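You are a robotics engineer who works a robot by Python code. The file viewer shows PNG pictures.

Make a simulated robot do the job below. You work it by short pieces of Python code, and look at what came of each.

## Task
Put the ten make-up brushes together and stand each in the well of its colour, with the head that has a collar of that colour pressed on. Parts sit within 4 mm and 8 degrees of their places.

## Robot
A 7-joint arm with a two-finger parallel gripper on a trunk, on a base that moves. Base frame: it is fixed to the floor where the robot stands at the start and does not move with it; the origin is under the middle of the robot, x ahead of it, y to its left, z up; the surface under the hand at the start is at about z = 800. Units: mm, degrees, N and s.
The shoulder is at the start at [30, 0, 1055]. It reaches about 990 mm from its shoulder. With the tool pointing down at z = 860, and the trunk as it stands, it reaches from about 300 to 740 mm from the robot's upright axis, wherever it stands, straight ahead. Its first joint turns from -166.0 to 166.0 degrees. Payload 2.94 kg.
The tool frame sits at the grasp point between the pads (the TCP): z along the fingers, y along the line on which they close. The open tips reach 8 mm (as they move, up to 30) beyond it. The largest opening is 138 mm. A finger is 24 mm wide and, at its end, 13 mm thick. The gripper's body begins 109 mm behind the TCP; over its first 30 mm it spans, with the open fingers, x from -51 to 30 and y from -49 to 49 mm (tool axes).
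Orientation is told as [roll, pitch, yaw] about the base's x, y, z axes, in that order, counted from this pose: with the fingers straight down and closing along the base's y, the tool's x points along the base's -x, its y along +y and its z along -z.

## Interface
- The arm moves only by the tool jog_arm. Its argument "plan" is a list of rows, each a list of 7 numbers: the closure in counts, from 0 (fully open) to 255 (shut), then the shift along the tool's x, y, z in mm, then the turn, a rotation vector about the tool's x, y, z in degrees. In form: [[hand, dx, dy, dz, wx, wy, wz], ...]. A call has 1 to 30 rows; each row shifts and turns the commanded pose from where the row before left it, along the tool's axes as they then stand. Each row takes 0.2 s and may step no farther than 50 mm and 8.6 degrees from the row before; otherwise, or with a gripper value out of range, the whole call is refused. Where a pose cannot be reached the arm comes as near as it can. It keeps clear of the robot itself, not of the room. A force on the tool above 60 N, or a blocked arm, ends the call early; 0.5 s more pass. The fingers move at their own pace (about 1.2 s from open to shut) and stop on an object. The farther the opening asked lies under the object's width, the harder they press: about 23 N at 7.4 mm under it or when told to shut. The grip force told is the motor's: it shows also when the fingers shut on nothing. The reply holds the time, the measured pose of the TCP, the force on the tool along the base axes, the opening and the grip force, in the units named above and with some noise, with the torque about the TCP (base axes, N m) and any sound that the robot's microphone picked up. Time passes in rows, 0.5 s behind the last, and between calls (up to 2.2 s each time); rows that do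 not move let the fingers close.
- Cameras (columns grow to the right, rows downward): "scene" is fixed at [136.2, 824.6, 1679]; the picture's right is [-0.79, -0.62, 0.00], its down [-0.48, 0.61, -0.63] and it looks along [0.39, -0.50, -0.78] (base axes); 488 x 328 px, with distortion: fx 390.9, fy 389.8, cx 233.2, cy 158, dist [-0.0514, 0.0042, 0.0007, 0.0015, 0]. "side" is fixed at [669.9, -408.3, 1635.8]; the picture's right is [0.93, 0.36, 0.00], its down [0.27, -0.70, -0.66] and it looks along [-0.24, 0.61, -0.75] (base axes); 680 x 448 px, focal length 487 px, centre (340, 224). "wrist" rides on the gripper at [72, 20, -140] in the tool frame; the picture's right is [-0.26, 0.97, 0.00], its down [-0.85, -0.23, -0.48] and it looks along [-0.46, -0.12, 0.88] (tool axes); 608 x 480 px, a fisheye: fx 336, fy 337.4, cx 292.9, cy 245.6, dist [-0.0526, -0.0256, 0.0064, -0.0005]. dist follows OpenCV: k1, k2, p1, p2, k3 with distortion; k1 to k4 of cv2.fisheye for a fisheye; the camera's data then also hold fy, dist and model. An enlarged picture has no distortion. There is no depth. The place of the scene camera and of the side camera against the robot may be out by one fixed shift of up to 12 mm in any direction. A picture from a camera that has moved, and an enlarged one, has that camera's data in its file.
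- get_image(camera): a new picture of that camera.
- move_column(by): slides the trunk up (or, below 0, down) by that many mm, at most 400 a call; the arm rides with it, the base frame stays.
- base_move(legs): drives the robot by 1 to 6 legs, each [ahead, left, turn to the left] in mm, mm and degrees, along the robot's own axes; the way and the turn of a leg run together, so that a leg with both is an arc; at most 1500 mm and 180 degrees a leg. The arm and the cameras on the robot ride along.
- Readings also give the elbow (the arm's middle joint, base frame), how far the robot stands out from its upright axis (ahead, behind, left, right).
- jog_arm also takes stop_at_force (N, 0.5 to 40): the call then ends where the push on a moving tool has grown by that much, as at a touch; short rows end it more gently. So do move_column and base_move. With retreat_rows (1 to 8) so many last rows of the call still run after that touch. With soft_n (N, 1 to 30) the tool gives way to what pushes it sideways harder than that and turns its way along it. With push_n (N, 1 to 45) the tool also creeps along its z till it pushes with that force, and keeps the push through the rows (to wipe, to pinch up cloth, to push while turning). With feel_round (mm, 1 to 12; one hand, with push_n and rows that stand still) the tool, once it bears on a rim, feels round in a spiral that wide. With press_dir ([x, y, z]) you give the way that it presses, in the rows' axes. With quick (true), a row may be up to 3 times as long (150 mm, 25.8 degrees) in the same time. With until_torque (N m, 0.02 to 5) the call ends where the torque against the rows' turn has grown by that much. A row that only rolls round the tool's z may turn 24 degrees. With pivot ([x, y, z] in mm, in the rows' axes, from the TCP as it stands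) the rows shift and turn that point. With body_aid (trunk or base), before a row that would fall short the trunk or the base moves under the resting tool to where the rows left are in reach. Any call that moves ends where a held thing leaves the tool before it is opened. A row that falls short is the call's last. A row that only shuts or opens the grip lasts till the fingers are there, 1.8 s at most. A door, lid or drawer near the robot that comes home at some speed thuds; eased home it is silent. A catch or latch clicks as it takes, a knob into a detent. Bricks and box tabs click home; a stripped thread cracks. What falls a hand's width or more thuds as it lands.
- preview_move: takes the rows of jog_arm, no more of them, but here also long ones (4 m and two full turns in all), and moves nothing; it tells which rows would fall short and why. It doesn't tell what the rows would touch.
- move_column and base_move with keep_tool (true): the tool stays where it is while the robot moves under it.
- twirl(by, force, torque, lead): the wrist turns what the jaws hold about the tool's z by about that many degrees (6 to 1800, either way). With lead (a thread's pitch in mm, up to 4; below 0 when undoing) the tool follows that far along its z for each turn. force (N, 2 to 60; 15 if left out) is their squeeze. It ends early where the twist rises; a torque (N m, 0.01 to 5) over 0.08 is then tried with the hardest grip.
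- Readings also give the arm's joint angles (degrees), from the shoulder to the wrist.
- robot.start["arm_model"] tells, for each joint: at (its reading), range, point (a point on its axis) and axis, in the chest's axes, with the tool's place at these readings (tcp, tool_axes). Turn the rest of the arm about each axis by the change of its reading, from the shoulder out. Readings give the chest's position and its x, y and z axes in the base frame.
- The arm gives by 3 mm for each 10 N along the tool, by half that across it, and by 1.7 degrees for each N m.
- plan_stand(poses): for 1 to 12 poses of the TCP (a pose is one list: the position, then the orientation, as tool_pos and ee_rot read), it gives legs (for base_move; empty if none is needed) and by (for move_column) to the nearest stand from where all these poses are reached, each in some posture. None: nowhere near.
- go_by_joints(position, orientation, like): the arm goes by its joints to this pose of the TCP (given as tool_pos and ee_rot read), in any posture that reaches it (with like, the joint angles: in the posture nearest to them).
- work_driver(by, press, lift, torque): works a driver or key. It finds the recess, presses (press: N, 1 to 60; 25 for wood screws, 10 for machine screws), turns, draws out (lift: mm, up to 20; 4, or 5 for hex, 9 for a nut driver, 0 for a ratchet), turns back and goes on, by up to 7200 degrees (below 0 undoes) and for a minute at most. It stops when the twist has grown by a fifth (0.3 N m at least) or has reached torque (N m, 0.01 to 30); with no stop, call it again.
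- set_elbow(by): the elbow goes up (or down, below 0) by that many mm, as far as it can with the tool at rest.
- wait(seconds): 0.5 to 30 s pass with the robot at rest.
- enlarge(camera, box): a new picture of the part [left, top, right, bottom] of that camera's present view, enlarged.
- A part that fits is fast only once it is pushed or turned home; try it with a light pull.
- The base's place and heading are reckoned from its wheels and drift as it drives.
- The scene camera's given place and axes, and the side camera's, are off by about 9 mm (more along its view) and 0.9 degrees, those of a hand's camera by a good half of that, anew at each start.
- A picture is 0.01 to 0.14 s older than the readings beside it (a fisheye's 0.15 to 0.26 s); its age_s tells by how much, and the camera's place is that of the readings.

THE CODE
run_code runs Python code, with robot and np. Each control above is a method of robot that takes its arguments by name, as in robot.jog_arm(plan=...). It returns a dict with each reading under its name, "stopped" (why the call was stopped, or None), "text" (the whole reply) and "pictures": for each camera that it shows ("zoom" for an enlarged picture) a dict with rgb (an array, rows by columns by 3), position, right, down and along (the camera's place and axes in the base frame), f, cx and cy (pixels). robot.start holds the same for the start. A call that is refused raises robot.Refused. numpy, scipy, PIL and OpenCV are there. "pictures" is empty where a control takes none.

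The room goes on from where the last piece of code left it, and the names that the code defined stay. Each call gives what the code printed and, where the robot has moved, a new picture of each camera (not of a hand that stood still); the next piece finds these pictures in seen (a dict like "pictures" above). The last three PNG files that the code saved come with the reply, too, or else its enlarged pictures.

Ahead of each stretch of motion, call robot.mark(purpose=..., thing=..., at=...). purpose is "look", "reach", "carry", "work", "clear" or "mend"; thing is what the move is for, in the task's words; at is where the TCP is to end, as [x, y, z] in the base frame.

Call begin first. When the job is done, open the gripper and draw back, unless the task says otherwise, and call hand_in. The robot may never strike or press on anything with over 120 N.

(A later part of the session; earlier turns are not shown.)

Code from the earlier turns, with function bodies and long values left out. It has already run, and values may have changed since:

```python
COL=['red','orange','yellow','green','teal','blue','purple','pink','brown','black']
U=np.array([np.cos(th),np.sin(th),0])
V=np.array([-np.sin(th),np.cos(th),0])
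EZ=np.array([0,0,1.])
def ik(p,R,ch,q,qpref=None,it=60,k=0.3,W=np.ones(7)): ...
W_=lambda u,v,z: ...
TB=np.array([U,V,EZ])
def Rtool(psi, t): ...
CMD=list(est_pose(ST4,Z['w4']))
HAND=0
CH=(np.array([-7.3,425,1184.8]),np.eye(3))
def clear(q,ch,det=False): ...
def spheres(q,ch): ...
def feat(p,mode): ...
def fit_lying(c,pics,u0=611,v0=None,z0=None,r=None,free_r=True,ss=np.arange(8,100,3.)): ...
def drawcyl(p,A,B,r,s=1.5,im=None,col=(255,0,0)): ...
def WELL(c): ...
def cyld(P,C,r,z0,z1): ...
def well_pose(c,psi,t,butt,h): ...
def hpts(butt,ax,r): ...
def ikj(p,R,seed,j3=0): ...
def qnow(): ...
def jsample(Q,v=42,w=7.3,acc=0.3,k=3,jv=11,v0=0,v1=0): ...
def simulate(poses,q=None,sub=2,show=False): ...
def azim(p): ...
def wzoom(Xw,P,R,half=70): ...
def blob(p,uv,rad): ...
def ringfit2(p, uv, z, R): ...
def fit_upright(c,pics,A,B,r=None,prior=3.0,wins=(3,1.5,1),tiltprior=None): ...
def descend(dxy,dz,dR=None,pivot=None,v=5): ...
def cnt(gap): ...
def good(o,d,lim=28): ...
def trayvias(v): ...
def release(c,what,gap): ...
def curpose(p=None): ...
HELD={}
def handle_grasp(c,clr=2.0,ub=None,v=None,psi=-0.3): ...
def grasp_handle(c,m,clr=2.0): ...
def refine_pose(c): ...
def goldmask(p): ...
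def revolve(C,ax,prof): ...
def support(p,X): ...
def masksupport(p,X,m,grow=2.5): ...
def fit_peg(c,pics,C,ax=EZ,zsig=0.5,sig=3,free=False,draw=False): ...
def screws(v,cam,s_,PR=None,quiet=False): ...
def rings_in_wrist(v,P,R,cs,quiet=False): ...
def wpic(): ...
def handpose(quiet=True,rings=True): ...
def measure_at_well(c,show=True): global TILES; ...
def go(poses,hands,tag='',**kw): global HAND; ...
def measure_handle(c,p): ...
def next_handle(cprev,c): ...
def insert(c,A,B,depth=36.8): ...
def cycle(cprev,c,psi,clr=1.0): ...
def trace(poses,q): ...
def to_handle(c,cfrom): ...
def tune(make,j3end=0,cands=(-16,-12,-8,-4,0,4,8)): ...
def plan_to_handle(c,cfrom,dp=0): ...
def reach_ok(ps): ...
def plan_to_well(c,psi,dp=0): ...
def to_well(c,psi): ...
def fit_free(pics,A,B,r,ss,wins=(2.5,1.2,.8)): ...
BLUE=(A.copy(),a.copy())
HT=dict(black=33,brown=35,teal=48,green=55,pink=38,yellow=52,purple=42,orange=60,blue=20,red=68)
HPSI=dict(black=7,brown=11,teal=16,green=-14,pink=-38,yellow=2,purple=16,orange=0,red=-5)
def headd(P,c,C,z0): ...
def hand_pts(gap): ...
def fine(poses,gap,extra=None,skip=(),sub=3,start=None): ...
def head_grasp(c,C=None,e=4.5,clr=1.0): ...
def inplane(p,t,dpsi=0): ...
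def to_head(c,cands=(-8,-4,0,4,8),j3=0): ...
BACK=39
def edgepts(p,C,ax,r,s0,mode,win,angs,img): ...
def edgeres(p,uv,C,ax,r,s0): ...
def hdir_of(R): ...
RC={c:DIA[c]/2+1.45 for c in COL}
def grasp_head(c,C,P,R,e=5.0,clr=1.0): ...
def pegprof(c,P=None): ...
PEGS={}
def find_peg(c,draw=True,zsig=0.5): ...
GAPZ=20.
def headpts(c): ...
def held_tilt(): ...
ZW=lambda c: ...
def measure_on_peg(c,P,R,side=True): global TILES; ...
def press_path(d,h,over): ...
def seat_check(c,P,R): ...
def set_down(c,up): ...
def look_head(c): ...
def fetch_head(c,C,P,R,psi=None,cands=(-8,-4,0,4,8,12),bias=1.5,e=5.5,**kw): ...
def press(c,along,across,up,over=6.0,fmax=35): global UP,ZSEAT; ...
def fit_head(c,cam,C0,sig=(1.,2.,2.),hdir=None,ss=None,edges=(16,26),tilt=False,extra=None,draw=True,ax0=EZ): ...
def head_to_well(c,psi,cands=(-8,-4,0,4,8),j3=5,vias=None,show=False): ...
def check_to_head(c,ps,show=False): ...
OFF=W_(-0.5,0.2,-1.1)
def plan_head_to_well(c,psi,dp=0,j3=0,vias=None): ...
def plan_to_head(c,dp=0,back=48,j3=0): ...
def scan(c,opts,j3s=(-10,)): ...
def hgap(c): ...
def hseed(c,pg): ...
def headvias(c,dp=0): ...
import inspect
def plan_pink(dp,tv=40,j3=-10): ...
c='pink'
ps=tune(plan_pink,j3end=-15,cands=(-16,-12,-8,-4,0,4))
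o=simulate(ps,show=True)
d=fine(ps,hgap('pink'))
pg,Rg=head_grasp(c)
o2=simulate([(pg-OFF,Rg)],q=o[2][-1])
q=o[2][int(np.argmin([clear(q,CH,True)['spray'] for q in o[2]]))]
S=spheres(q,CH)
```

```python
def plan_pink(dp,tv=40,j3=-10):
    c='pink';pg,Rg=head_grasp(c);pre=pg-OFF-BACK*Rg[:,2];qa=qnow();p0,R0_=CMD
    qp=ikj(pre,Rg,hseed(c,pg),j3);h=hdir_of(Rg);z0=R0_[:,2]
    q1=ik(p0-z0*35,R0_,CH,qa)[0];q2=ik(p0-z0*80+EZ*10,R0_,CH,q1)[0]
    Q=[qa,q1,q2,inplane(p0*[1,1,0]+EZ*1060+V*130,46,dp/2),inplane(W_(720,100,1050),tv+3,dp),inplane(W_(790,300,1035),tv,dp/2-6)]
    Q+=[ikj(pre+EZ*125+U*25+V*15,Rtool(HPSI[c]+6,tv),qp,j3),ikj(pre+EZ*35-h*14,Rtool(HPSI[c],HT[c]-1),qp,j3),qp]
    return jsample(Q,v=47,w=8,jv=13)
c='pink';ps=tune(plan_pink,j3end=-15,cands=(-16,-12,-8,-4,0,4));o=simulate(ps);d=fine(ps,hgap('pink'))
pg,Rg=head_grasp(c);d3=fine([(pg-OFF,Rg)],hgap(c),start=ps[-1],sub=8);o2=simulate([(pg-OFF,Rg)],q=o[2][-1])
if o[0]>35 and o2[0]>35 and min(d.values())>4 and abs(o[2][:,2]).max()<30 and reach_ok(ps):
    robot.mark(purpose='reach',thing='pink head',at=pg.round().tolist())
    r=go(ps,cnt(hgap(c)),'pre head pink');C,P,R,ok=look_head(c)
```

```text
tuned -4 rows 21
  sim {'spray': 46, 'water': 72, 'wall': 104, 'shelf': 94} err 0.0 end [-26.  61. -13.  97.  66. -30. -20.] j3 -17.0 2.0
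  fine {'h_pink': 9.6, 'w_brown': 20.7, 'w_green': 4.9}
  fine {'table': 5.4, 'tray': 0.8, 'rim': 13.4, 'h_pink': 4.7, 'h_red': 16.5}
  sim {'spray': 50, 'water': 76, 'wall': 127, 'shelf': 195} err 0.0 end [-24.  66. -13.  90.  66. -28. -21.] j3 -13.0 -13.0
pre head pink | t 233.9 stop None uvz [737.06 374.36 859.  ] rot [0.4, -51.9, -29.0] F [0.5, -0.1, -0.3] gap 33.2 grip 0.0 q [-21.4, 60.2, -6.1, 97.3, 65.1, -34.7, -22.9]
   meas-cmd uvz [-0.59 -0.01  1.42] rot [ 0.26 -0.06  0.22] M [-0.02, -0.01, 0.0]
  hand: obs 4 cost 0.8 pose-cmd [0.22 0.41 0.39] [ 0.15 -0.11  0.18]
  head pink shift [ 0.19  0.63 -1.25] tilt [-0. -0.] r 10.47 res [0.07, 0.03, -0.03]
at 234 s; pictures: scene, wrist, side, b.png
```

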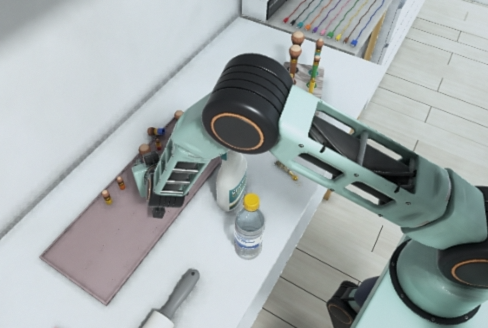

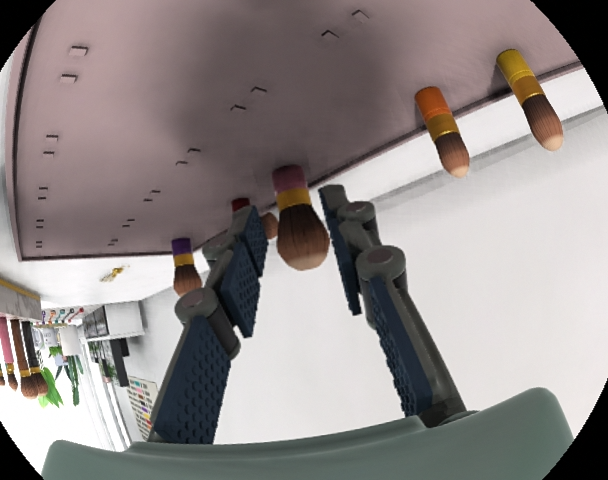

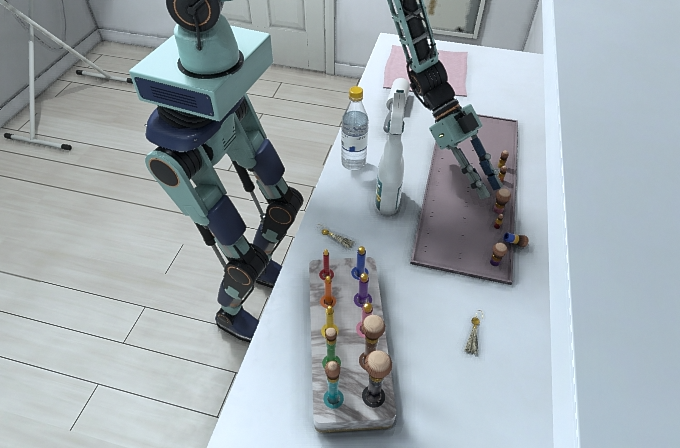

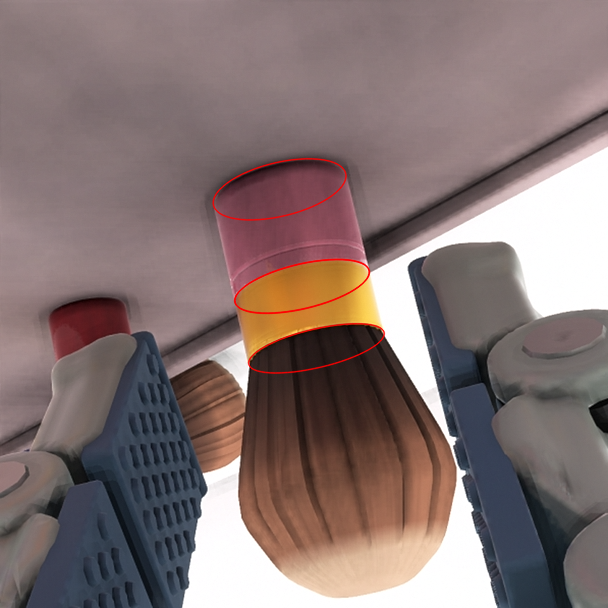

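```python
def plan_back(c,psi,dp,mid,j3=0):
    t=held_tilt();Rw=Rtool(psi,t);pre=PEGS[c]+EZ*GAPZ-Rw@HELD['base']-OFF;qa=qnow();p0,R0_=CMD;Wf=WELL(c)
    qe=ik(pre,Rw,CH,inplane(pre,t))[0];nearrow=COL.index(c)<5
    Q=[qa,ikj(p0+EZ*60,R0_,qa,qa[2])]+mid(dp,p0,qa)
    Q+=[inplane(Wf*[1,1,0]+EZ*(1070 if nearrow else 1035)+V*55-U*(25 if nearrow else 0),t+2,2),ik(pre+EZ*55,Rw,CH,qe)[0],qe]
    return jsample(Q,v=47,w=8,jv=13)
def carry_mid(c,psi,mid,cands,j3=5,show=False):
    ps=tune(lambda dp:plan_back(c,psi,dp,mid),j3end=j3,cands=cands);o=simulate(ps,show=show);d=fine(ps,2*RC[c]+.8,headpts(c))
    assert o[0]>30 and o[1]<.5 and abs(o[2][:,2]).max()<36 and len(ps)<=30 and min(v for k,v in d.items() if k not in('tray','table','rim'))>4.5 and reach_ok(ps),'path'
    robot.mark(purpose='carry',thing=c+' head',at=(ps[-1][0]-EZ*GAPZ).round().tolist())
    return go(ps,255,'carry head '+c)
c='pink';h=hdir_of(R);bias=1.5
r=grasp_head(c,C+h*bias-EZ*.25*bias+EZ*.4,P,R,e=5.5,clr=1.0)
assert r['stopped'] is None and abs(r['finger_gap']-2*RC[c]-.7)<1.6,'grip'
mid=lambda dp,p0,qa:[ikj(p0+EZ*150+U*5,Rtool(HPSI[c]+8,39),qa,qa[2]),inplane(W_(790,270,1035),39,dp/2-6),inplane(W_(720,100,1050),39,dp)]
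carry_mid(c,azim(WELL(c))+4,mid,(-12,-8,-4,0,4,8,12),show=True)
P,R=handpose(rings=False);C1,ax1=measure_on_peg(c,P,R)
```

```text
grasp head pink | t 235.8 stop None uvz [763.67 354.92 833.8 ] rot [0.2, -52.1, -28.9] F [-0.7, -1.5, 1.9] gap 21.2 grip 23.2 q [-19.1, 65.7, -7.0, 89.9, 64.8, -32.4, -24.3]
   meas-cmd uvz [-0.5  -0.24  2.95] rot [ 0.11 -0.21  0.26] M [-0.06, -0.01, 0.01]
  tuned -12 rows 19
    [765. 355. 840.] [-19.  65.  -7.  90.  66. -32. -26.]
    [766. 355. 863.] [-19.  62.  -8.  92.  68. -31. -28.]
    [768. 354. 899.] [-19.  57.  -8.  94.  69. -29. -32.]
    [772. 349. 944.] [-18.  51.  -9.  97.  69. -24. -36.]
    [778. 330. 984.] [-16.  45. -10.  98.  66. -18. -40.]
    [ 782.  295. 1012.] [-12.  43. -11.  98.  62. -14. -41.]
    [ 779.  252. 1028.] [ -7.  41. -11.  97.  59. -11. -41.]
    [ 769.  209. 1037.] [ -3.  40. -11.  97.  57. -10. -40.]
    [ 752.  167. 1043.] [  1.  39. -10.  98.  54. -10. -39.]
    [ 730.  127. 1047.] [  6.  38.  -8. 100.  51. -11. -38.]
    [ 704.   90. 1050.] [ 13.  36.  -5. 102.  46. -13. -36.]
    [ 674.   56. 1051.] [ 20.  35.  -0. 105.  39. -15. -33.]
    [ 642.   29. 1050.] [ 29.  34.   5. 108.  32. -16. -30.]
    [ 611.    9. 1046.] [ 37.  33.  10. 111.  24. -17. -27.]
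    [ 581.   -6. 1039.] [ 45.  32.  15. 114.  17. -18. -24.]
    [ 548.  -26. 1022.] [ 55.  34.  20. 115.   8. -19. -20.]
    [537. -40. 993.] [ 59.  39.  22. 115.   4. -23. -20.]
    [535. -43. 970.] [ 59.  42.  22. 114.   3. -26. -20.]
    [535. -43. 961.] [ 59.  44.  22. 114.   2. -27. -20.]
  sim {'spray': 42, 'water': 78, 'wall': 110, 'shelf': 99} err 0.0 end [ 59.  44.  22. 114.   2. -27. -20.] j3 -11.0 22.0
  fine {'table': 4.9, 'tray': 0.3, 'rim': 15.0, 'h_red': 18.2, 'w_pink': 8.2}
carry head pink | t 240.0 stop None uvz [534.45 -42.42 960.  ] rot [0.0, -51.7, -32.1] F [0.4, 0.2, -0.5] gap 21.2 grip 22.6 q [59.0, 43.6, 22.0, 114.3, 2.6, -26.3, -20.7]
   meas-cmd uvz [-0.2   0.52 -1.  ] rot [0.19 0.23 0.27] M [-0.01, -0.01, 0.02]
  hand: obs 8 cost 0.8 pose-cmd [-0.59  0.37 -1.19] [0.15 0.22 0.25]
  peg in wrist view: across 0.27 height -0.88 r 9.35 res 0.04
  head pink shift [-0.09 -0.15  0.94] tilt [-0.03  0.05] r 10.62 res [0.08, 0.02, -0.02, 0.0]
  side before [-0.5  -0.28 -0.72 -0.09 -0.18 -0.15]
  head pink shift [ 0.31 -0.2   0.8 ] tilt [0.14 0.03] r 10.65 res [0.07, -0.0, -0.01, 0.03]
  side after [-0.03 -0.12 -0.54  0.11  0.05  0.1 ]
  collar-peg (along, across, up) [ 0.   -0.33 21.33] model [-0.31 -0.13 20.53] tilt [0.41 0.14]
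at 240 s; pictures: scene, wrist, side, a.png
```

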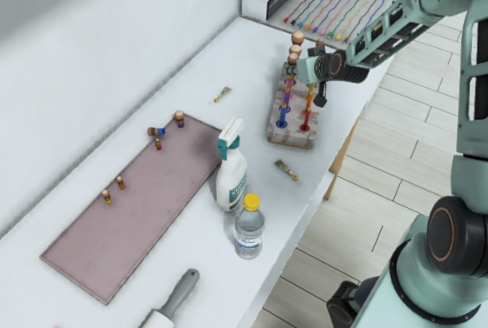

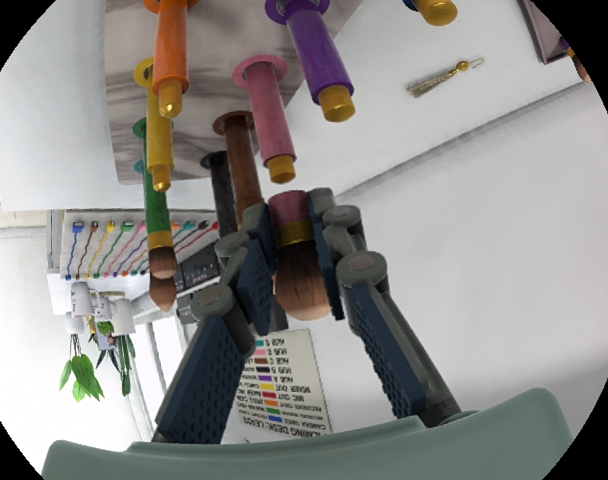

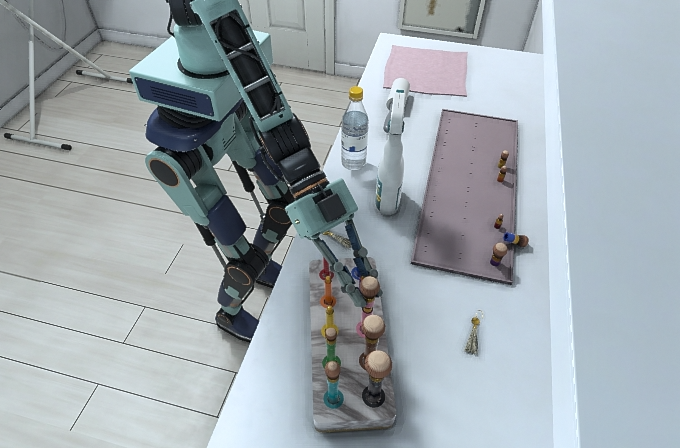

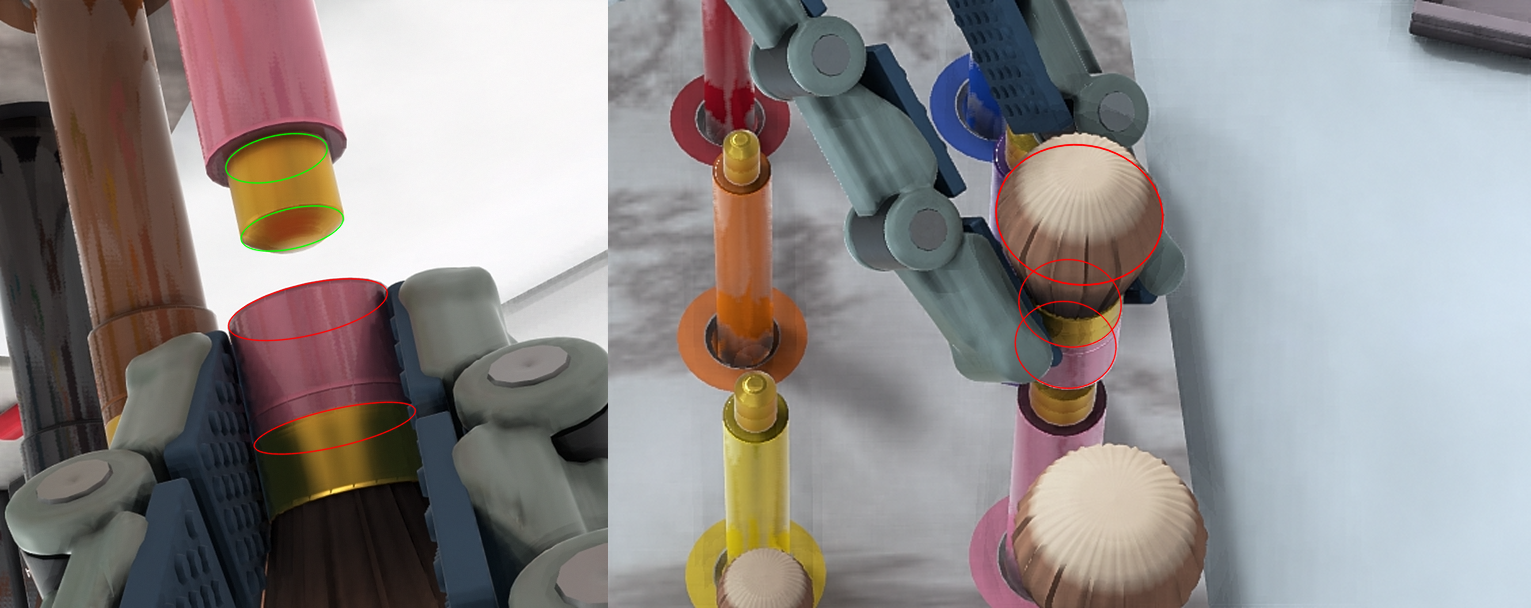

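```python
ok=press('pink',0.0,-0.3,21.2,over=6.5);print(ok)
```

```text
fine {'w_purple': 14.2, 'w_yellow': 19.0}
slide on pink | t 241.5 stop None uvz [535.27 -43.93 947.6 ] rot [-0.3, -51.9, -32.0] F [0.6, 0.1, 3.8] gap 21.2 grip 22.7 q [58.9, 45.8, 21.7, 113.7, 1.8, -27.9, -20.7]
   meas-cmd uvz [ 0.43 -1.22  2.3 ] rot [-0.08  0.2   0.14] M [-0.03, -0.1, 0.0]
press home pink | t 243.1 stop None uvz [535.57 -43.16 940.5 ] rot [-0.1, -52.7, -31.9] F [-0.5, 0.4, 11.6] gap 21.2 grip 22.7 q [58.8, 47.3, 21.6, 113.6, 1.2, -29.8, -20.6]
   meas-cmd uvz [ 0.73 -0.45  7.2 ] rot [-0.49 -0.5   0.4 ] M [-0.05, -0.13, -0.01] heard: snap
pull pink | t 244.0 stop None uvz [535.92 -41.99 944.  ] rot [0.1, -51.8, -32.2] F [-0.1, 1.1, -1.0] gap 21.2 grip 22.5 q [58.8, 46.2, 21.5, 113.7, 1.6, -28.2, -20.4]
   meas-cmd uvz [1.07 0.71 0.2 ] rot [0.18 0.12 0.25] M [-0.03, 0.04, -0.02]
  hand: obs 8 cost 3.8 pose-cmd [-0.2  -0.14 -0.9 ] [0.13 0.11 0.44]
  head pink shift [-2.37  0.09  0.07] tilt [ 0. -0.] r 10.44 res [0.18, -0.8, 0.72]
  collar above its seat 3.0 gold visible mm 0.0
True
at 244 s; pictures: scene, wrist, side, c.png
```

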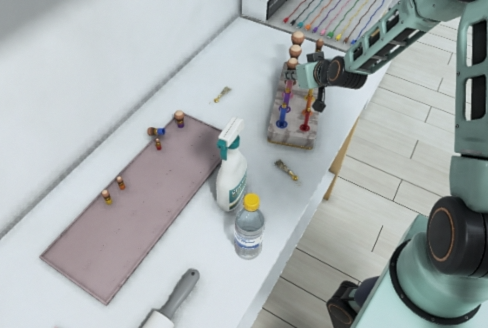

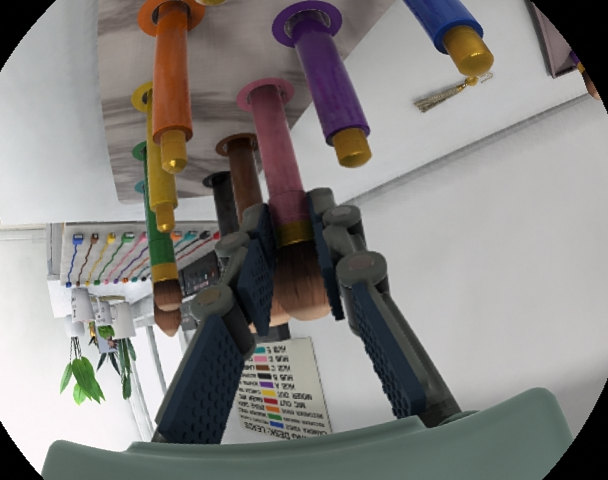

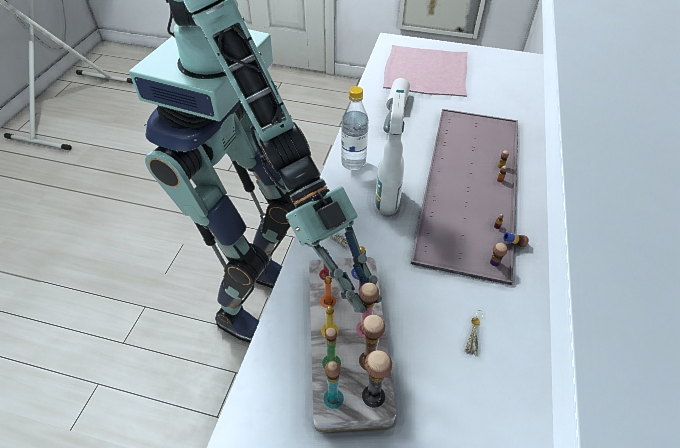

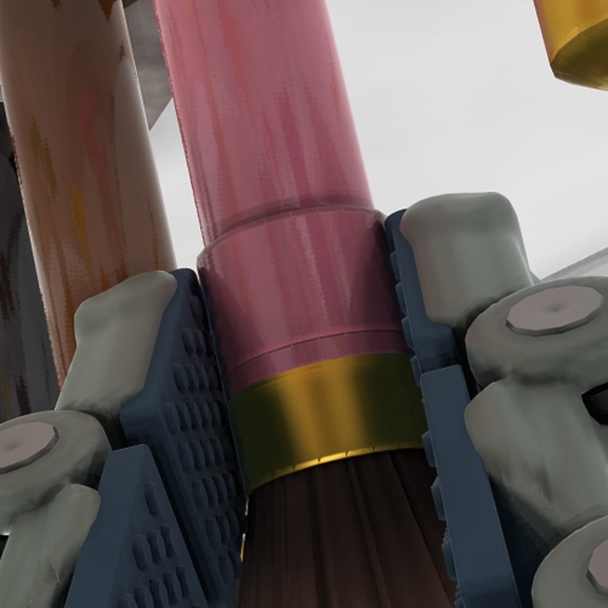

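```python
set_down('pink',3.9)
scan('yellow',[(2,52),(2,48),(2,45),(-4,46),(8,46),(-8,46)],j3s=(-10,0,10))
```

```text
release pink | t 245.1 stop None uvz [535.   -42.08 939.1 ] rot [0.1, -51.9, -32.0] F [0.3, 0.1, 0.5] gap 32.4 grip 0.2 q [58.7, 46.8, 21.4, 113.6, 1.4, -28.8, -20.4]
   meas-cmd uvz [ 0.15  0.63 -0.8 ] rot [0.11 0.04 0.45] M [-0.04, 0.0, -0.02]
yellow 2 52 (-10, [-21, 60, -8, 91, -3, -8, 13], 58, 103) (0, [-17, 59, -2, 91, 18, -9, -12], 58, 103) (10, [-10, 60, 7, 91, 40, -12, -39], 55, 103)   fine {'table': 5.4, 'tray': 0.8, 'rim': 19.8, 'h_orange': 9.6, 'h_yellow': 4.5}
yellow 2 48 (-10, [-23, 60, -10, 94, -1, -16, 13], 53, 82) (0, [-16, 60, 0, 94, 15, -16, -10], 53, 82) (10, [-8, 60, 10, 94, 29, -19, -30], 48, 82)   fine {'table': 5.4, 'tray': 0.8, 'rim': 20.6, 'h_orange': 10.6, 'h_yellow': 4.7}
yellow 2 45 (-10, [-23, 61, -10, 96, 1, -21, 12], 51, 67) (0, [-16, 60, 0, 96, 13, -22, -7], 51, 67) (10, [-8, 61, 10, 96, 22, -24, -24], 45, 67)   fine {'table': 5.4, 'tray': 0.8, 'rim': 21.2, 'h_orange': 11.4, 'h_yellow': 4.7}
yellow -4 46 (-10, [-26, 61, -10, 95, 19, -18, 1], 76, 81) (0, [-18, 60, 0, 95, 31, -21, -18], 72, 81) (10, [-10, 61, 10, 95, 38, -24, -33], 66, 81)   fine {'table': 5.4, 'tray': 0.8, 'rim': 20.3, 'h_orange': 14.5, 'h_yellow': 4.8}
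yellow 8 46 (-10, [-21, 61, -10, 96, -16, -21, 22], 28, 67) (0, [-13, 60, 0, 96, -4, -20, 2], 28, 67) (10, [-6, 61, 10, 96, 9, -20, -18], 26, 67)   fine {'table': 5.4, 'tray': 0.8, 'rim': 18.9, 'h_orange': 8.3, 'h_yellow': 4.7}
yellow -8 46 (-10, [-27, 61, -10, 94, 32, -17, -8], 92, 89) (0, [-20, 61, 0, 94, 42, -22, -24], 86, 89) (10, [-12, 61, 10, 94, 46, -26, -36], 78, 89)   fine {'table': 5.4, 'tray': 0.8, 'rim': 18.9, 'h_orange': 17.0, 'h_yellow': 4.8}
at 245 s; pictures: scene, wrist, side
```

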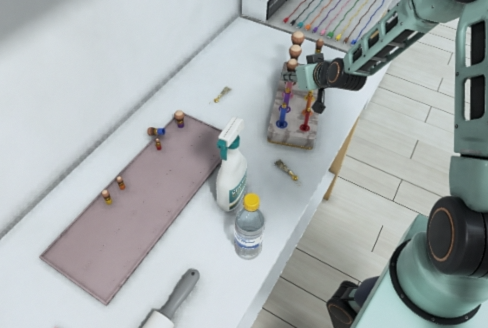

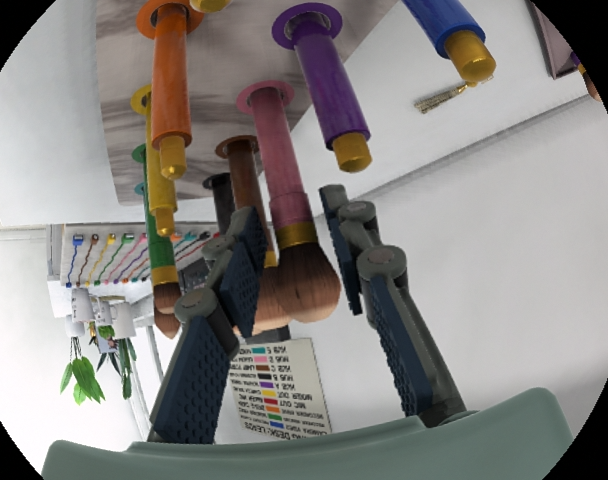

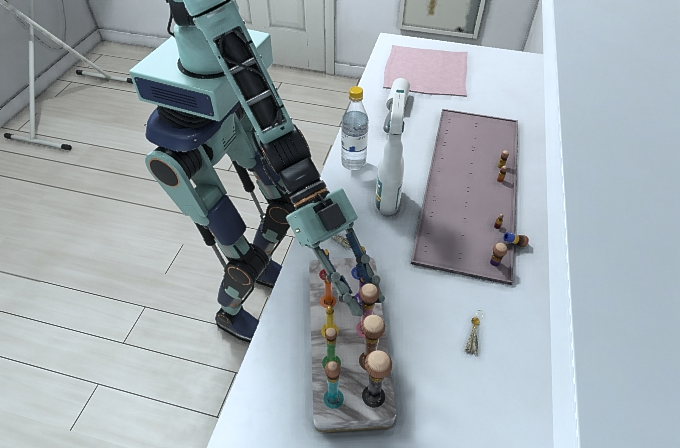

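```python
def plan_out(c,dp,mid,j3=0):
    pg,Rg=head_grasp(c);pre=pg-OFF-BACK*Rg[:,2];qa=qnow();p0,R0_=CMD;t0=np.degrees(np.arcsin(-R0_[2,2]))
    qp=ikj(pre,Rg,hseed(c,pg),j3);h=hdir_of(Rg);z0=R0_[:,2];h0=hdir_of(R0_)
    if t0<44: q1=ik(p0-h0*32+EZ*12,R0_,CH,qa)[0];q2=ik(p0-h0*60+EZ*52,R0_,CH,q1)[0]
    else: q1=ik(p0-z0*35,R0_,CH,qa)[0];q2=ik(p0-z0*80+EZ*10,R0_,CH,q1)[0]
    Q=[qa,q1,q2]+mid(dp,pre,qp)+[ikj(pre+EZ*35-h*12,Rtool(HPSI[c],HT[c]+1),qp,j3),qp]
    return jsample(Q,v=47,w=8,jv=13)
def out_mid(c,mid,cands,j3=0,show=False,run=True):
    ps=tune(lambda dp:plan_out(c,dp,mid,j3),j3end=j3,cands=cands);ok=check_to_head(c,ps,show=show)
    if ok and run:
        robot.mark(purpose='reach',thing=c+' head',at=head_grasp(c)[0].round().tolist())
        n=len(ps);go(ps,[HAND]*7+[cnt(hgap(c))]*(n-7),'pre head '+c)
    return ok
c='yellow';HT[c]=46;HPSI[c]=0
mid=lambda dp,pre,qp:[inplane(W_(600,60,1060),40,dp/2),inplane(W_(745,150,1050),42,dp),inplane(W_(785,350,1035),44,dp/2),ikj(pre+EZ*150+U*30,Rtool(HPSI[c]+3,47),qp,0)]
print(out_mid(c,mid,(-12,-8,-4,0,4,8,12),show=True,run=False))
```

```text
tuned 12 rows 21
  fine {'w_pink': 4.8, 'w_purple': 15.7, 'w_yellow': 15.2}
    [528. -37. 944.] [ 59.  45.  22. 116.   2. -30. -20.]
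    [515. -25. 957.] [ 61.  42.  23. 120.   1. -30. -19.]
    [513.  -3. 984.] [ 62.  37.  25. 123.  -0. -28. -18.]
    [ 542.   21. 1010.] [ 62.  34.  28. 122.  -1. -23. -17.]
    [ 578.   42. 1029.] [ 57.  33.  28. 118.   1. -17. -19.]
    [ 618.   61. 1042.] [ 50.  32.  24. 114.   4. -12. -21.]
    [ 658.   84. 1046.] [ 42.  34.  21. 108.   6.  -8. -23.]
    [ 694.  113. 1045.] [ 37.  36.  20. 104.   6.  -5. -24.]
    [ 725.  148. 1044.] [ 34.  38.  20. 100.   6.  -2. -25.]
    [ 748.  187. 1042.] [ 31.  39.  20.  98.   6.  -1. -25.]
    [ 764.  231. 1039.] [ 26.  39.  19.  97.   7.  -0. -24.]
    [ 775.  275. 1035.] [ 20.  39.  17.  97.   8.   0. -23.]
    [ 781.  321. 1030.] [ 13.  39.  13.  97.  10.  -0. -22.]
    [ 782.  367. 1025.] [  6.  39.   9.  98.  12.  -0. -20.]
    [ 779.  412. 1017.] [ -2.  39.   5.  98.  14.  -1. -18.]
    [ 772.  456. 1003.] [-10.  39.   0.  99.  17.  -2. -16.]
    [759. 487. 972.] [-16.  42.  -2. 102.  19.  -7. -14.]
    [743. 498. 931.] [-18.  45.  -2. 104.  20. -13. -13.]
    [735. 501. 896.] [-17.  49.  -1. 105.  20. -18. -12.]
    [734. 501. 873.] [-17.  53.   0. 104.  20. -21. -11.]
    [736. 501. 864.] [-17.  54.   0. 103.  19. -22. -11.]
  sim {'spray': 39, 'water': 74, 'wall': 122, 'shelf': 88} err 0.0 end [-17.  54.   0. 103.  19. -22. -11.] j3 -2.0 28.0
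  fine {'w_pink': 4.8, 'w_purple': 12.9, 'w_yellow': 15.9}
  fine {'h_orange': 21.6, 'h_yellow': 11.3}
  fine {'table': 5.4, 'tray': 0.8, 'h_orange': 12.2, 'h_yellow': 5.3}
  sim {'spray': 59, 'water': 78, 'wall': 141, 'shelf': 190} err 0.0 end [-16.  60.   0.  95.  19. -20. -11.] j3 0.0 0.0
True
at 245 s; pictures: scene, wrist, side
```

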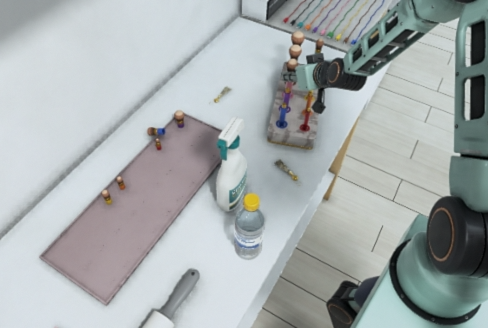

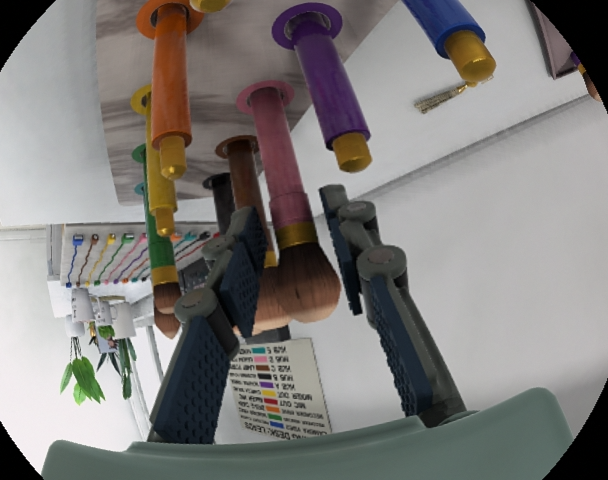

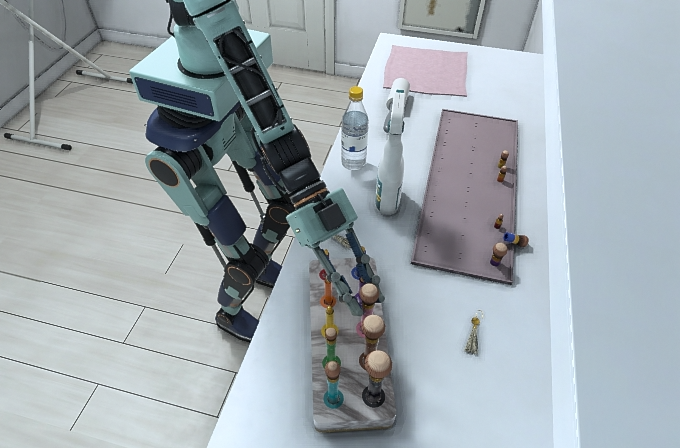

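```python
print(out_mid(c,mid,(12,)));C,P,R,ok=look_head(c);print(ok)
```

```text
tuned 12 rows 21
  fine {'w_pink': 4.8, 'w_purple': 15.7, 'w_yellow': 15.2}
  sim {'spray': 39, 'water': 74, 'wall': 122, 'shelf': 88} err 0.0 end [-17.  54.   0. 103.  19. -22. -11.] j3 -2.0 28.0
  fine {'w_pink': 4.8, 'w_purple': 12.9, 'w_yellow': 15.9}
  fine {'h_orange': 21.6, 'h_yellow': 11.3}
  fine {'table': 5.4, 'tray': 0.8, 'h_orange': 12.2, 'h_yellow': 5.3}
  sim {'spray': 59, 'water': 78, 'wall': 141, 'shelf': 190} err 0.0 end [-16.  60.   0.  95.  19. -20. -11.] j3 0.0 0.0
pre head yellow | t 249.8 stop None uvz [735.96 500.76 865.7 ] rot [0.2, -43.9, 7.1] F [0.1, -0.1, -0.5] gap 27.7 grip 0.0 q [-16.6, 53.8, 0.6, 103.2, 19.2, -21.7, -11.1]
   meas-cmd uvz [-0.09 -0.43  2.17] rot [0.14 0.1  0.15] M [-0.01, 0.01, 0.0]
True
  hand: obs 8 cost 3.2 pose-cmd [-0.43  0.86 -0.05] [0.09 0.05 0.02]
  head yellow shift [-0.33  0.07  0.03] tilt [0. 0.] r 8.06 res [0.03, 0.0]
True
at 250 s; pictures: scene, wrist, side, b.png
```

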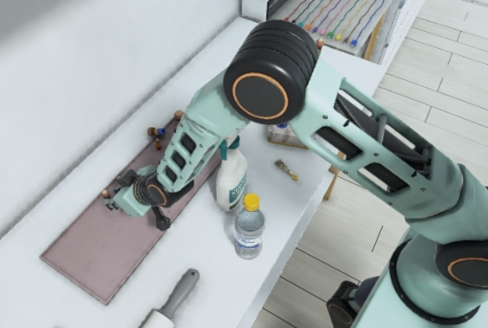

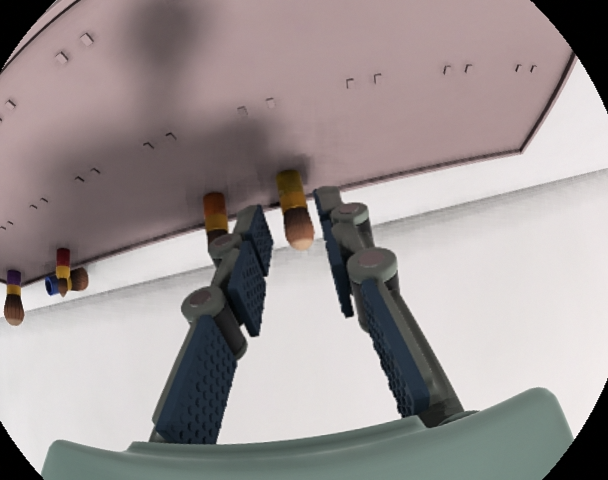

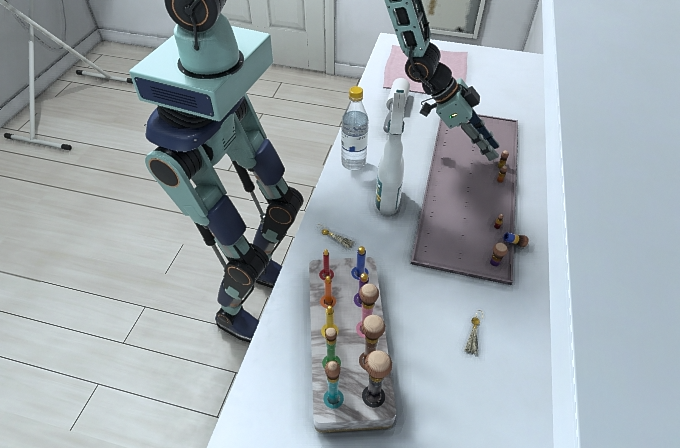

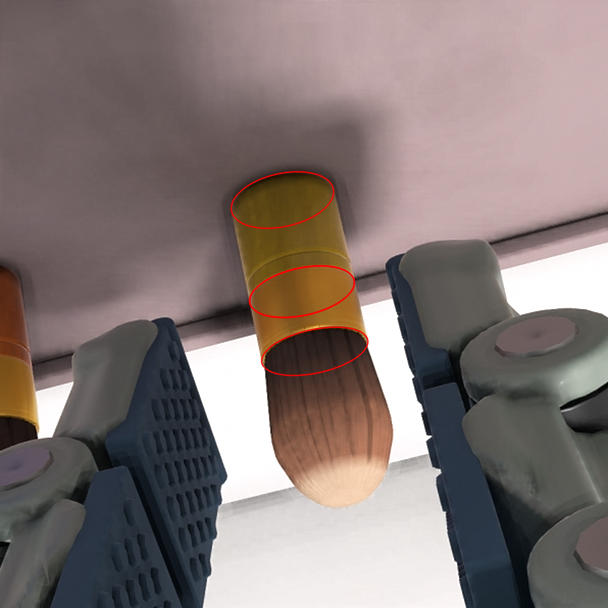

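```python
h=hdir_of(R);bias=1.5
r=grasp_head(c,C+h*bias-EZ*.25*bias,P,R,e=5.0,clr=1.0)
assert r['stopped'] is None and abs(r['finger_gap']-2*RC[c]-.7)<1.6,'grip'
mid=lambda dp,p0,qa:[ikj(p0+EZ*170+U*5,Rtool(HPSI[c]+2,47),qa,qa[2]),inplane(W_(790,330,1035),47,dp/2),inplane(W_(730,110,1050),47,dp)]
carry_mid(c,azim(WELL(c))+2,mid,(-12,-8,-4,0,4,8,12),j3=0,show=True)
P,R=handpose(rings=False);C1,ax1=measure_on_peg(c,P,R)
```

```text
grasp head yellow | t 251.6 stop None uvz [765.   500.88 834.5 ] rot [0.2, -43.9, 6.9] F [-0.9, -0.4, -1.1] gap 16.3 grip 22.5 q [-16.3, 60.1, 0.1, 94.9, 19.1, -19.5, -11.4]
   meas-cmd uvz [0.41 0.27 0.42] rot [ 0.19  0.12 -0.04] M [0.05, -0.02, -0.02]
  tuned 0 rows 23
    [765. 500. 844.] [-17.  59.  -0.  95.  20. -19. -12.]
    [767. 500. 866.] [-17.  56.  -1.  96.  20. -17. -12.]
    [769. 499. 902.] [-18.  52.  -3.  98.  21. -13. -13.]
    [773. 492. 946.] [-18.  46.  -4.  98.  21.  -8. -14.]
    [778. 472. 986.] [-16.  42.  -5.  97.  21.  -3. -14.]
    [ 784.  433. 1009.] [-12.  40.  -4.  96.  20.   1. -15.]
    [ 788.  390. 1022.] [ -8.  39.  -4.  95.  19.   3. -16.]
    [ 788.  345. 1029.] [ -4.  39.  -3.  94.  19.   4. -16.]
    [ 784.  300. 1034.] [ -0.  39.  -3.  94.  19.   5. -17.]
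    [ 776.  255. 1039.] [  4.  39.  -3.  93.  19.   6. -17.]
    [ 764.  212. 1043.] [  8.  38.  -3.  93.  19.   6. -18.]
    [ 746.  170. 1046.] [ 11.  37.  -3.  94.  19.   6. -18.]
    [ 723.  131. 1050.] [ 16.  36.  -2.  96.  19.   6. -19.]
    [ 695.   96. 1053.] [ 20.  34.  -1.  98.  19.   5. -20.]
    [ 662.   64. 1057.] [ 25.  32.  -0. 100.  20.   5. -21.]
    [ 626.   37. 1060.] [ 30.  30.   2. 104.  20.   4. -22.]
    [ 587.   13. 1061.] [ 35.  28.   4. 107.  20.   2. -23.]
    [ 546.   -7. 1060.] [ 42.  26.   7. 111.  20.   1. -24.]
    [ 505.  -26. 1054.] [ 50.  25.  11. 115.  19.  -2. -25.]
    [ 480.  -50. 1028.] [ 57.  29.  16. 116.  17.  -7. -25.]
    [477. -61. 995.] [ 59.  34.  17. 115.  15. -12. -25.]
    [476. -63. 972.] [ 60.  37.  18. 115.  14. -15. -25.]
    [476. -63. 963.] [ 60.  38.  18. 115.  14. -16. -25.]
  sim {'spray': 53, 'water': 86, 'wall': 114, 'shelf': 73} err 0.0 end [ 60.  38.  18. 115.  14. -16. -25.] j3 -5.0 18.0
  fine {'table': 6.2, 'tray': 1.6, 'rim': 21.4, 'h_orange': 15.2, 'w_yellow': 7.9}
carry head yellow | t 256.6 stop None uvz [477.06 -63.09 962.4 ] rot [0.5, -43.7, -39.7] F [-0.4, 0.1, -0.4] gap 16.3 grip 22.6 q [60.1, 38.7, 18.4, 114.8, 13.6, -16.0, -25.1]
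   meas-cmd uvz [ 1.06  0.17 -0.5 ] rot [ 0.45 -0.07  0.03] M [0.0, 0.01, -0.04]
  hand: obs 4 cost 3.1 pose-cmd [-0.57  0.55 -1.28] [ 0.44 -0.11  0.12]
  peg in wrist view: across 0.11 height -0.77 r 6.93 res 0.05
  head yellow shift [-1.06 -0.53  0.43] tilt [0.06 0.28] r 8.01 res [0.08, -0.04, -0.0]
  side before [ 0.8  -0.25 -0.35 -0.43 -0.18 -0.28]
  head yellow shift [-0.66 -0.57  0.25] tilt [ 0.01 -0.47] r 8.03 res [0.11, -0.07, 0.02]
  side after [ 0.31  0.   -0.11 -0.2   0.05 -0.05]
  collar-peg (along, across, up) [-1.08 -0.25 20.62] model [-0.42  0.32 20.36] tilt [ 0.25 -0.82]
at 257 s; pictures: scene, wrist, side, a.png
```

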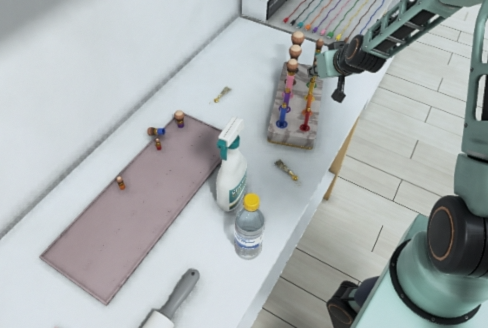

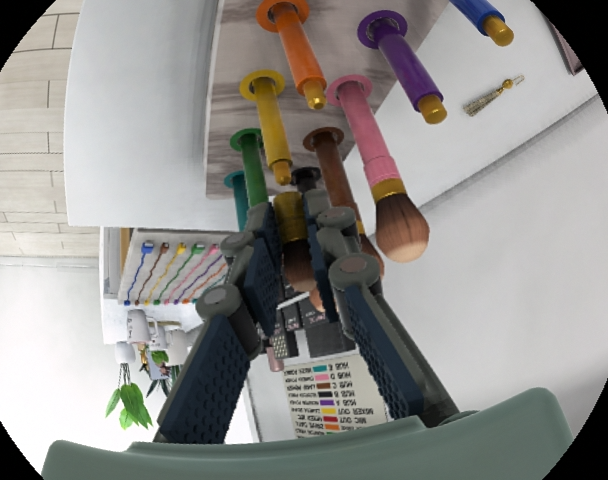

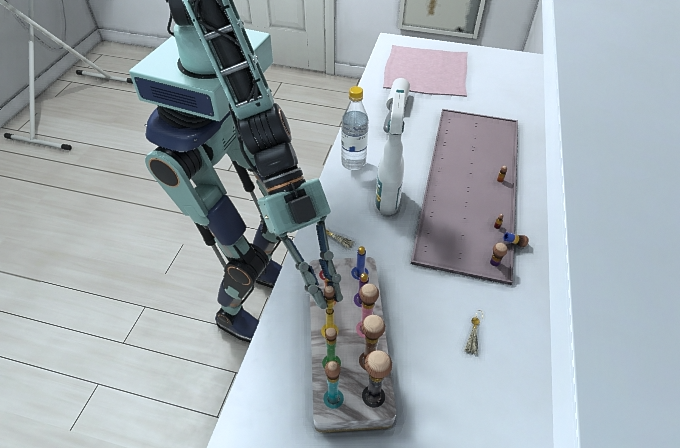

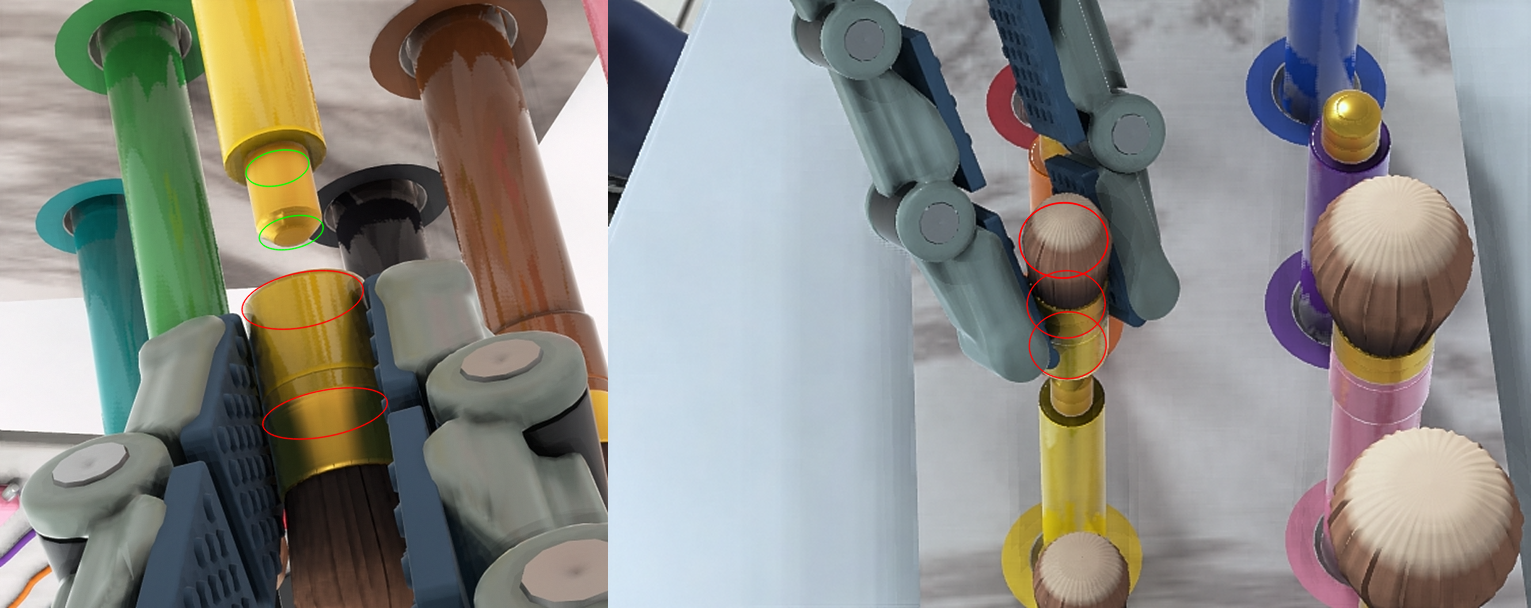

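```python
ok=press('yellow',-0.9,-0.25,20.7,over=6.5);print(ok)
```

```text
fine {}
slide on yellow | t 258.3 stop None uvz [477.07 -64.6  948.2 ] rot [0.3, -44.1, -39.5] F [1.1, -0.6, 2.9] gap 16.3 grip 22.7 q [60.4, 40.9, 18.7, 114.6, 12.5, -18.2, -24.9]
   meas-cmd uvz [ 0.27 -0.86  0.5 ] rot [ 0.06 -0.24  0.09] M [-0.05, -0.1, 0.01]
press home yellow | t 259.8 stop None uvz [477.68 -64.57 942.7 ] rot [0.3, -44.6, -39.5] F [0.1, 0.4, 12.0] gap 16.3 grip 23.1 q [60.6, 42.2, 19.0, 114.6, 11.8, -19.9, -24.7]
   meas-cmd uvz [ 0.88 -0.83  7.  ] rot [-0.3  -0.58  0.09] M [-0.08, -0.1, -0.01] heard: snap
pull yellow | t 260.8 stop None uvz [476.6  -62.73 945.6 ] rot [0.4, -43.9, -39.6] F [-0.7, -0.3, -0.5] gap 16.3 grip 22.9 q [60.2, 41.1, 18.5, 114.6, 12.3, -18.2, -24.7]
   meas-cmd uvz [-0.2   1.01 -0.6 ] rot [ 0.25 -0.16  0.06] M [0.01, 0.05, 0.0]
  hand: obs 4 cost 1.5 pose-cmd [-1.12  0.79 -0.95] [ 0.26 -0.16  0.12]
  head yellow shift [-0.05 -0.61  0.05] tilt [0. 0.] r 7.96 res [0.15, -0.03]
  collar above its seat 3.5 gold visible mm 9.0
True
at 261 s; pictures: scene, wrist, side, c.png
```

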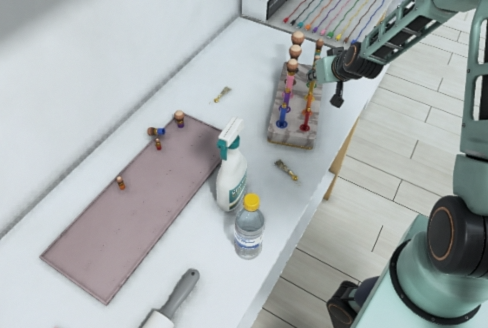

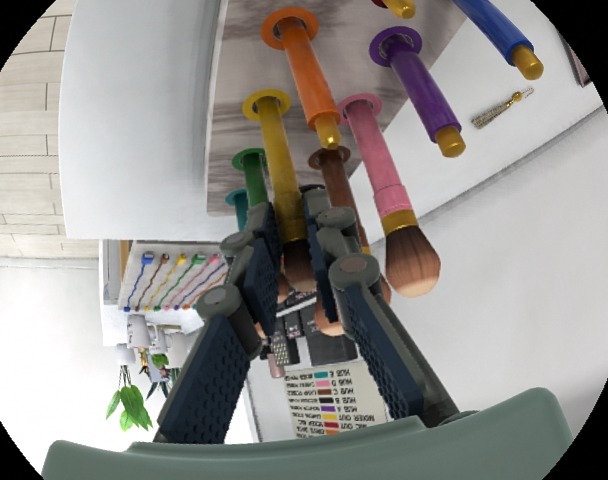

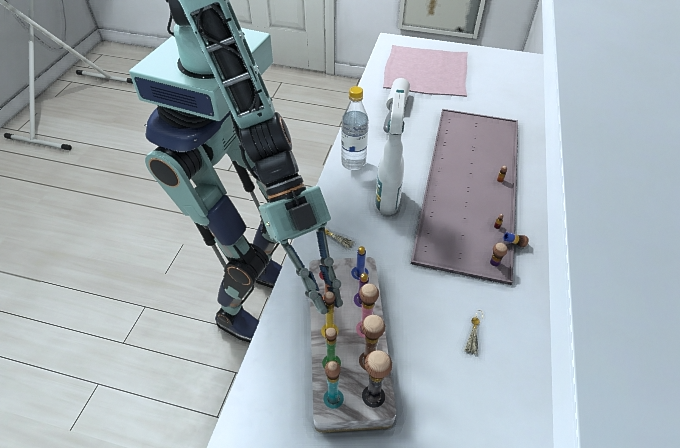

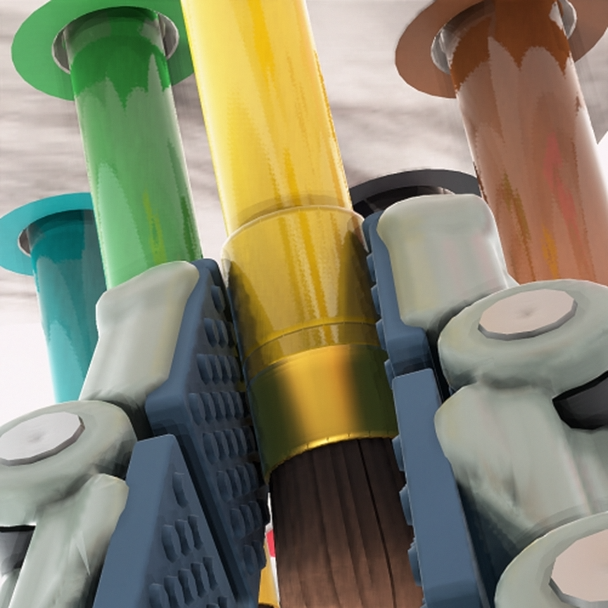

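```python
set_down('yellow',3.5)
src=inspect.getsource(fine).replace("    o={k:round","    if LYING is not None and 'blue' not in skip:\n        S_,a_=LYING;e1=np.cross(a_,EZ);e1/=np.linalg.norm(e1);Bq=np.array([e1,np.cross(a_,e1),a_]);d['l_blue']=headd((P-S_)@Bq.T,'blue',np.zeros(3),0)\n    o={k:round")
LYING=BLUE;exec(src)
scan('purple',[(16,42),(22,42),(10,42),(5,42),(0,42),(-5,42),(10,45)],j3s=(-10,0,10))
```

```text
release yellow | t 261.8 stop None uvz [475.93 -64.06 941.7 ] rot [0.4, -43.9, -39.6] F [-0.5, -0.6, -0.3] gap 27.6 grip 0.1 q [60.3, 41.8, 18.6, 114.6, 12.0, -18.9, -24.6]
   meas-cmd uvz [-0.87 -0.31 -1.  ] rot [ 0.25 -0.16  0.06] M [0.01, 0.0, 0.05]
purple 16 42 (-10, [17, 69, -10, 78, -78, -39, 50], 50, 196) (0, [23, 68, 0, 78, -85, -33, 48], 61, 207) (10, [30, 69, 10, 78, -92, -27, 48], 70, 217)   fine {'table': 5.4, 'tray': 0.8, 'rim': 18.7, 'h_purple': 3.8}
purple 22 42 (-10, [19, 71, -10, 73, -87, -43, 53], 63, 206) (0, [25, 70, 0, 73, -95, -37, 54], 75, 218) (10, [31, 71, 10, 73, -104, -31, 55], 84, 228)   fine {'table': 5.4, 'tray': 0.8, 'rim': 17.0, 'h_purple': 3.7}
purple 10 42 (-10, [15, 67, -10, 82, -69, -35, 46], 35, 184) (0, [22, 67, 0, 82, -72, -29, 42], 45, 195) (10, [29, 67, 10, 82, -76, -23, 38], 53, 202)   fine {'table': 5.4, 'tray': 0.8, 'rim': 20.8, 'h_purple': 3.8}
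purple 5 42 (-10, [13, 66, -10, 85, -60, -33, 42], 21, 173) (0, [20, 65, 0, 85, -61, -27, 35], 30, 182) (10, [27, 66, 10, 85, -61, -21, 28], 38, 187)   fine {'table': 5.4, 'tray': 0.8, 'h_purple': 3.8}
purple 0 42 (-10, [11, 65, -10, 87, -50, -30, 38], 6, 160) (0, [18, 65, 0, 87, -49, -25, 28], 14, 169) (10, [25, 65, 10, 87, -45, -20, 17], 23, 169)   fine {'table': 5.4, 'tray': 0.8, 'h_purple': 3.9}
purple -5 42 (-10, [9, 65, -10, 89, -40, -28, 33], -9, 148) (0, [16, 64, 0, 89, -36, -24, 21], -1, 151) (10, [24, 65, 10, 89, -28, -20, 6], 6, 151)   fine {'table': 5.4, 'tray': 0.8, 'h_purple': 3.9}
purple 10 45 (-10, [14, 66, -10, 81, -75, -32, 52], 37, 187) (0, [21, 66, 0, 81, -80, -26, 50], 45, 197) (10, [28, 66, 10, 81, -85, -20, 48], 53, 205)   fine {'table': 5.4, 'tray': 0.8, 'rim': 20.1, 'h_purple': 3.6}
at 262 s; pictures: scene, wrist, side
```

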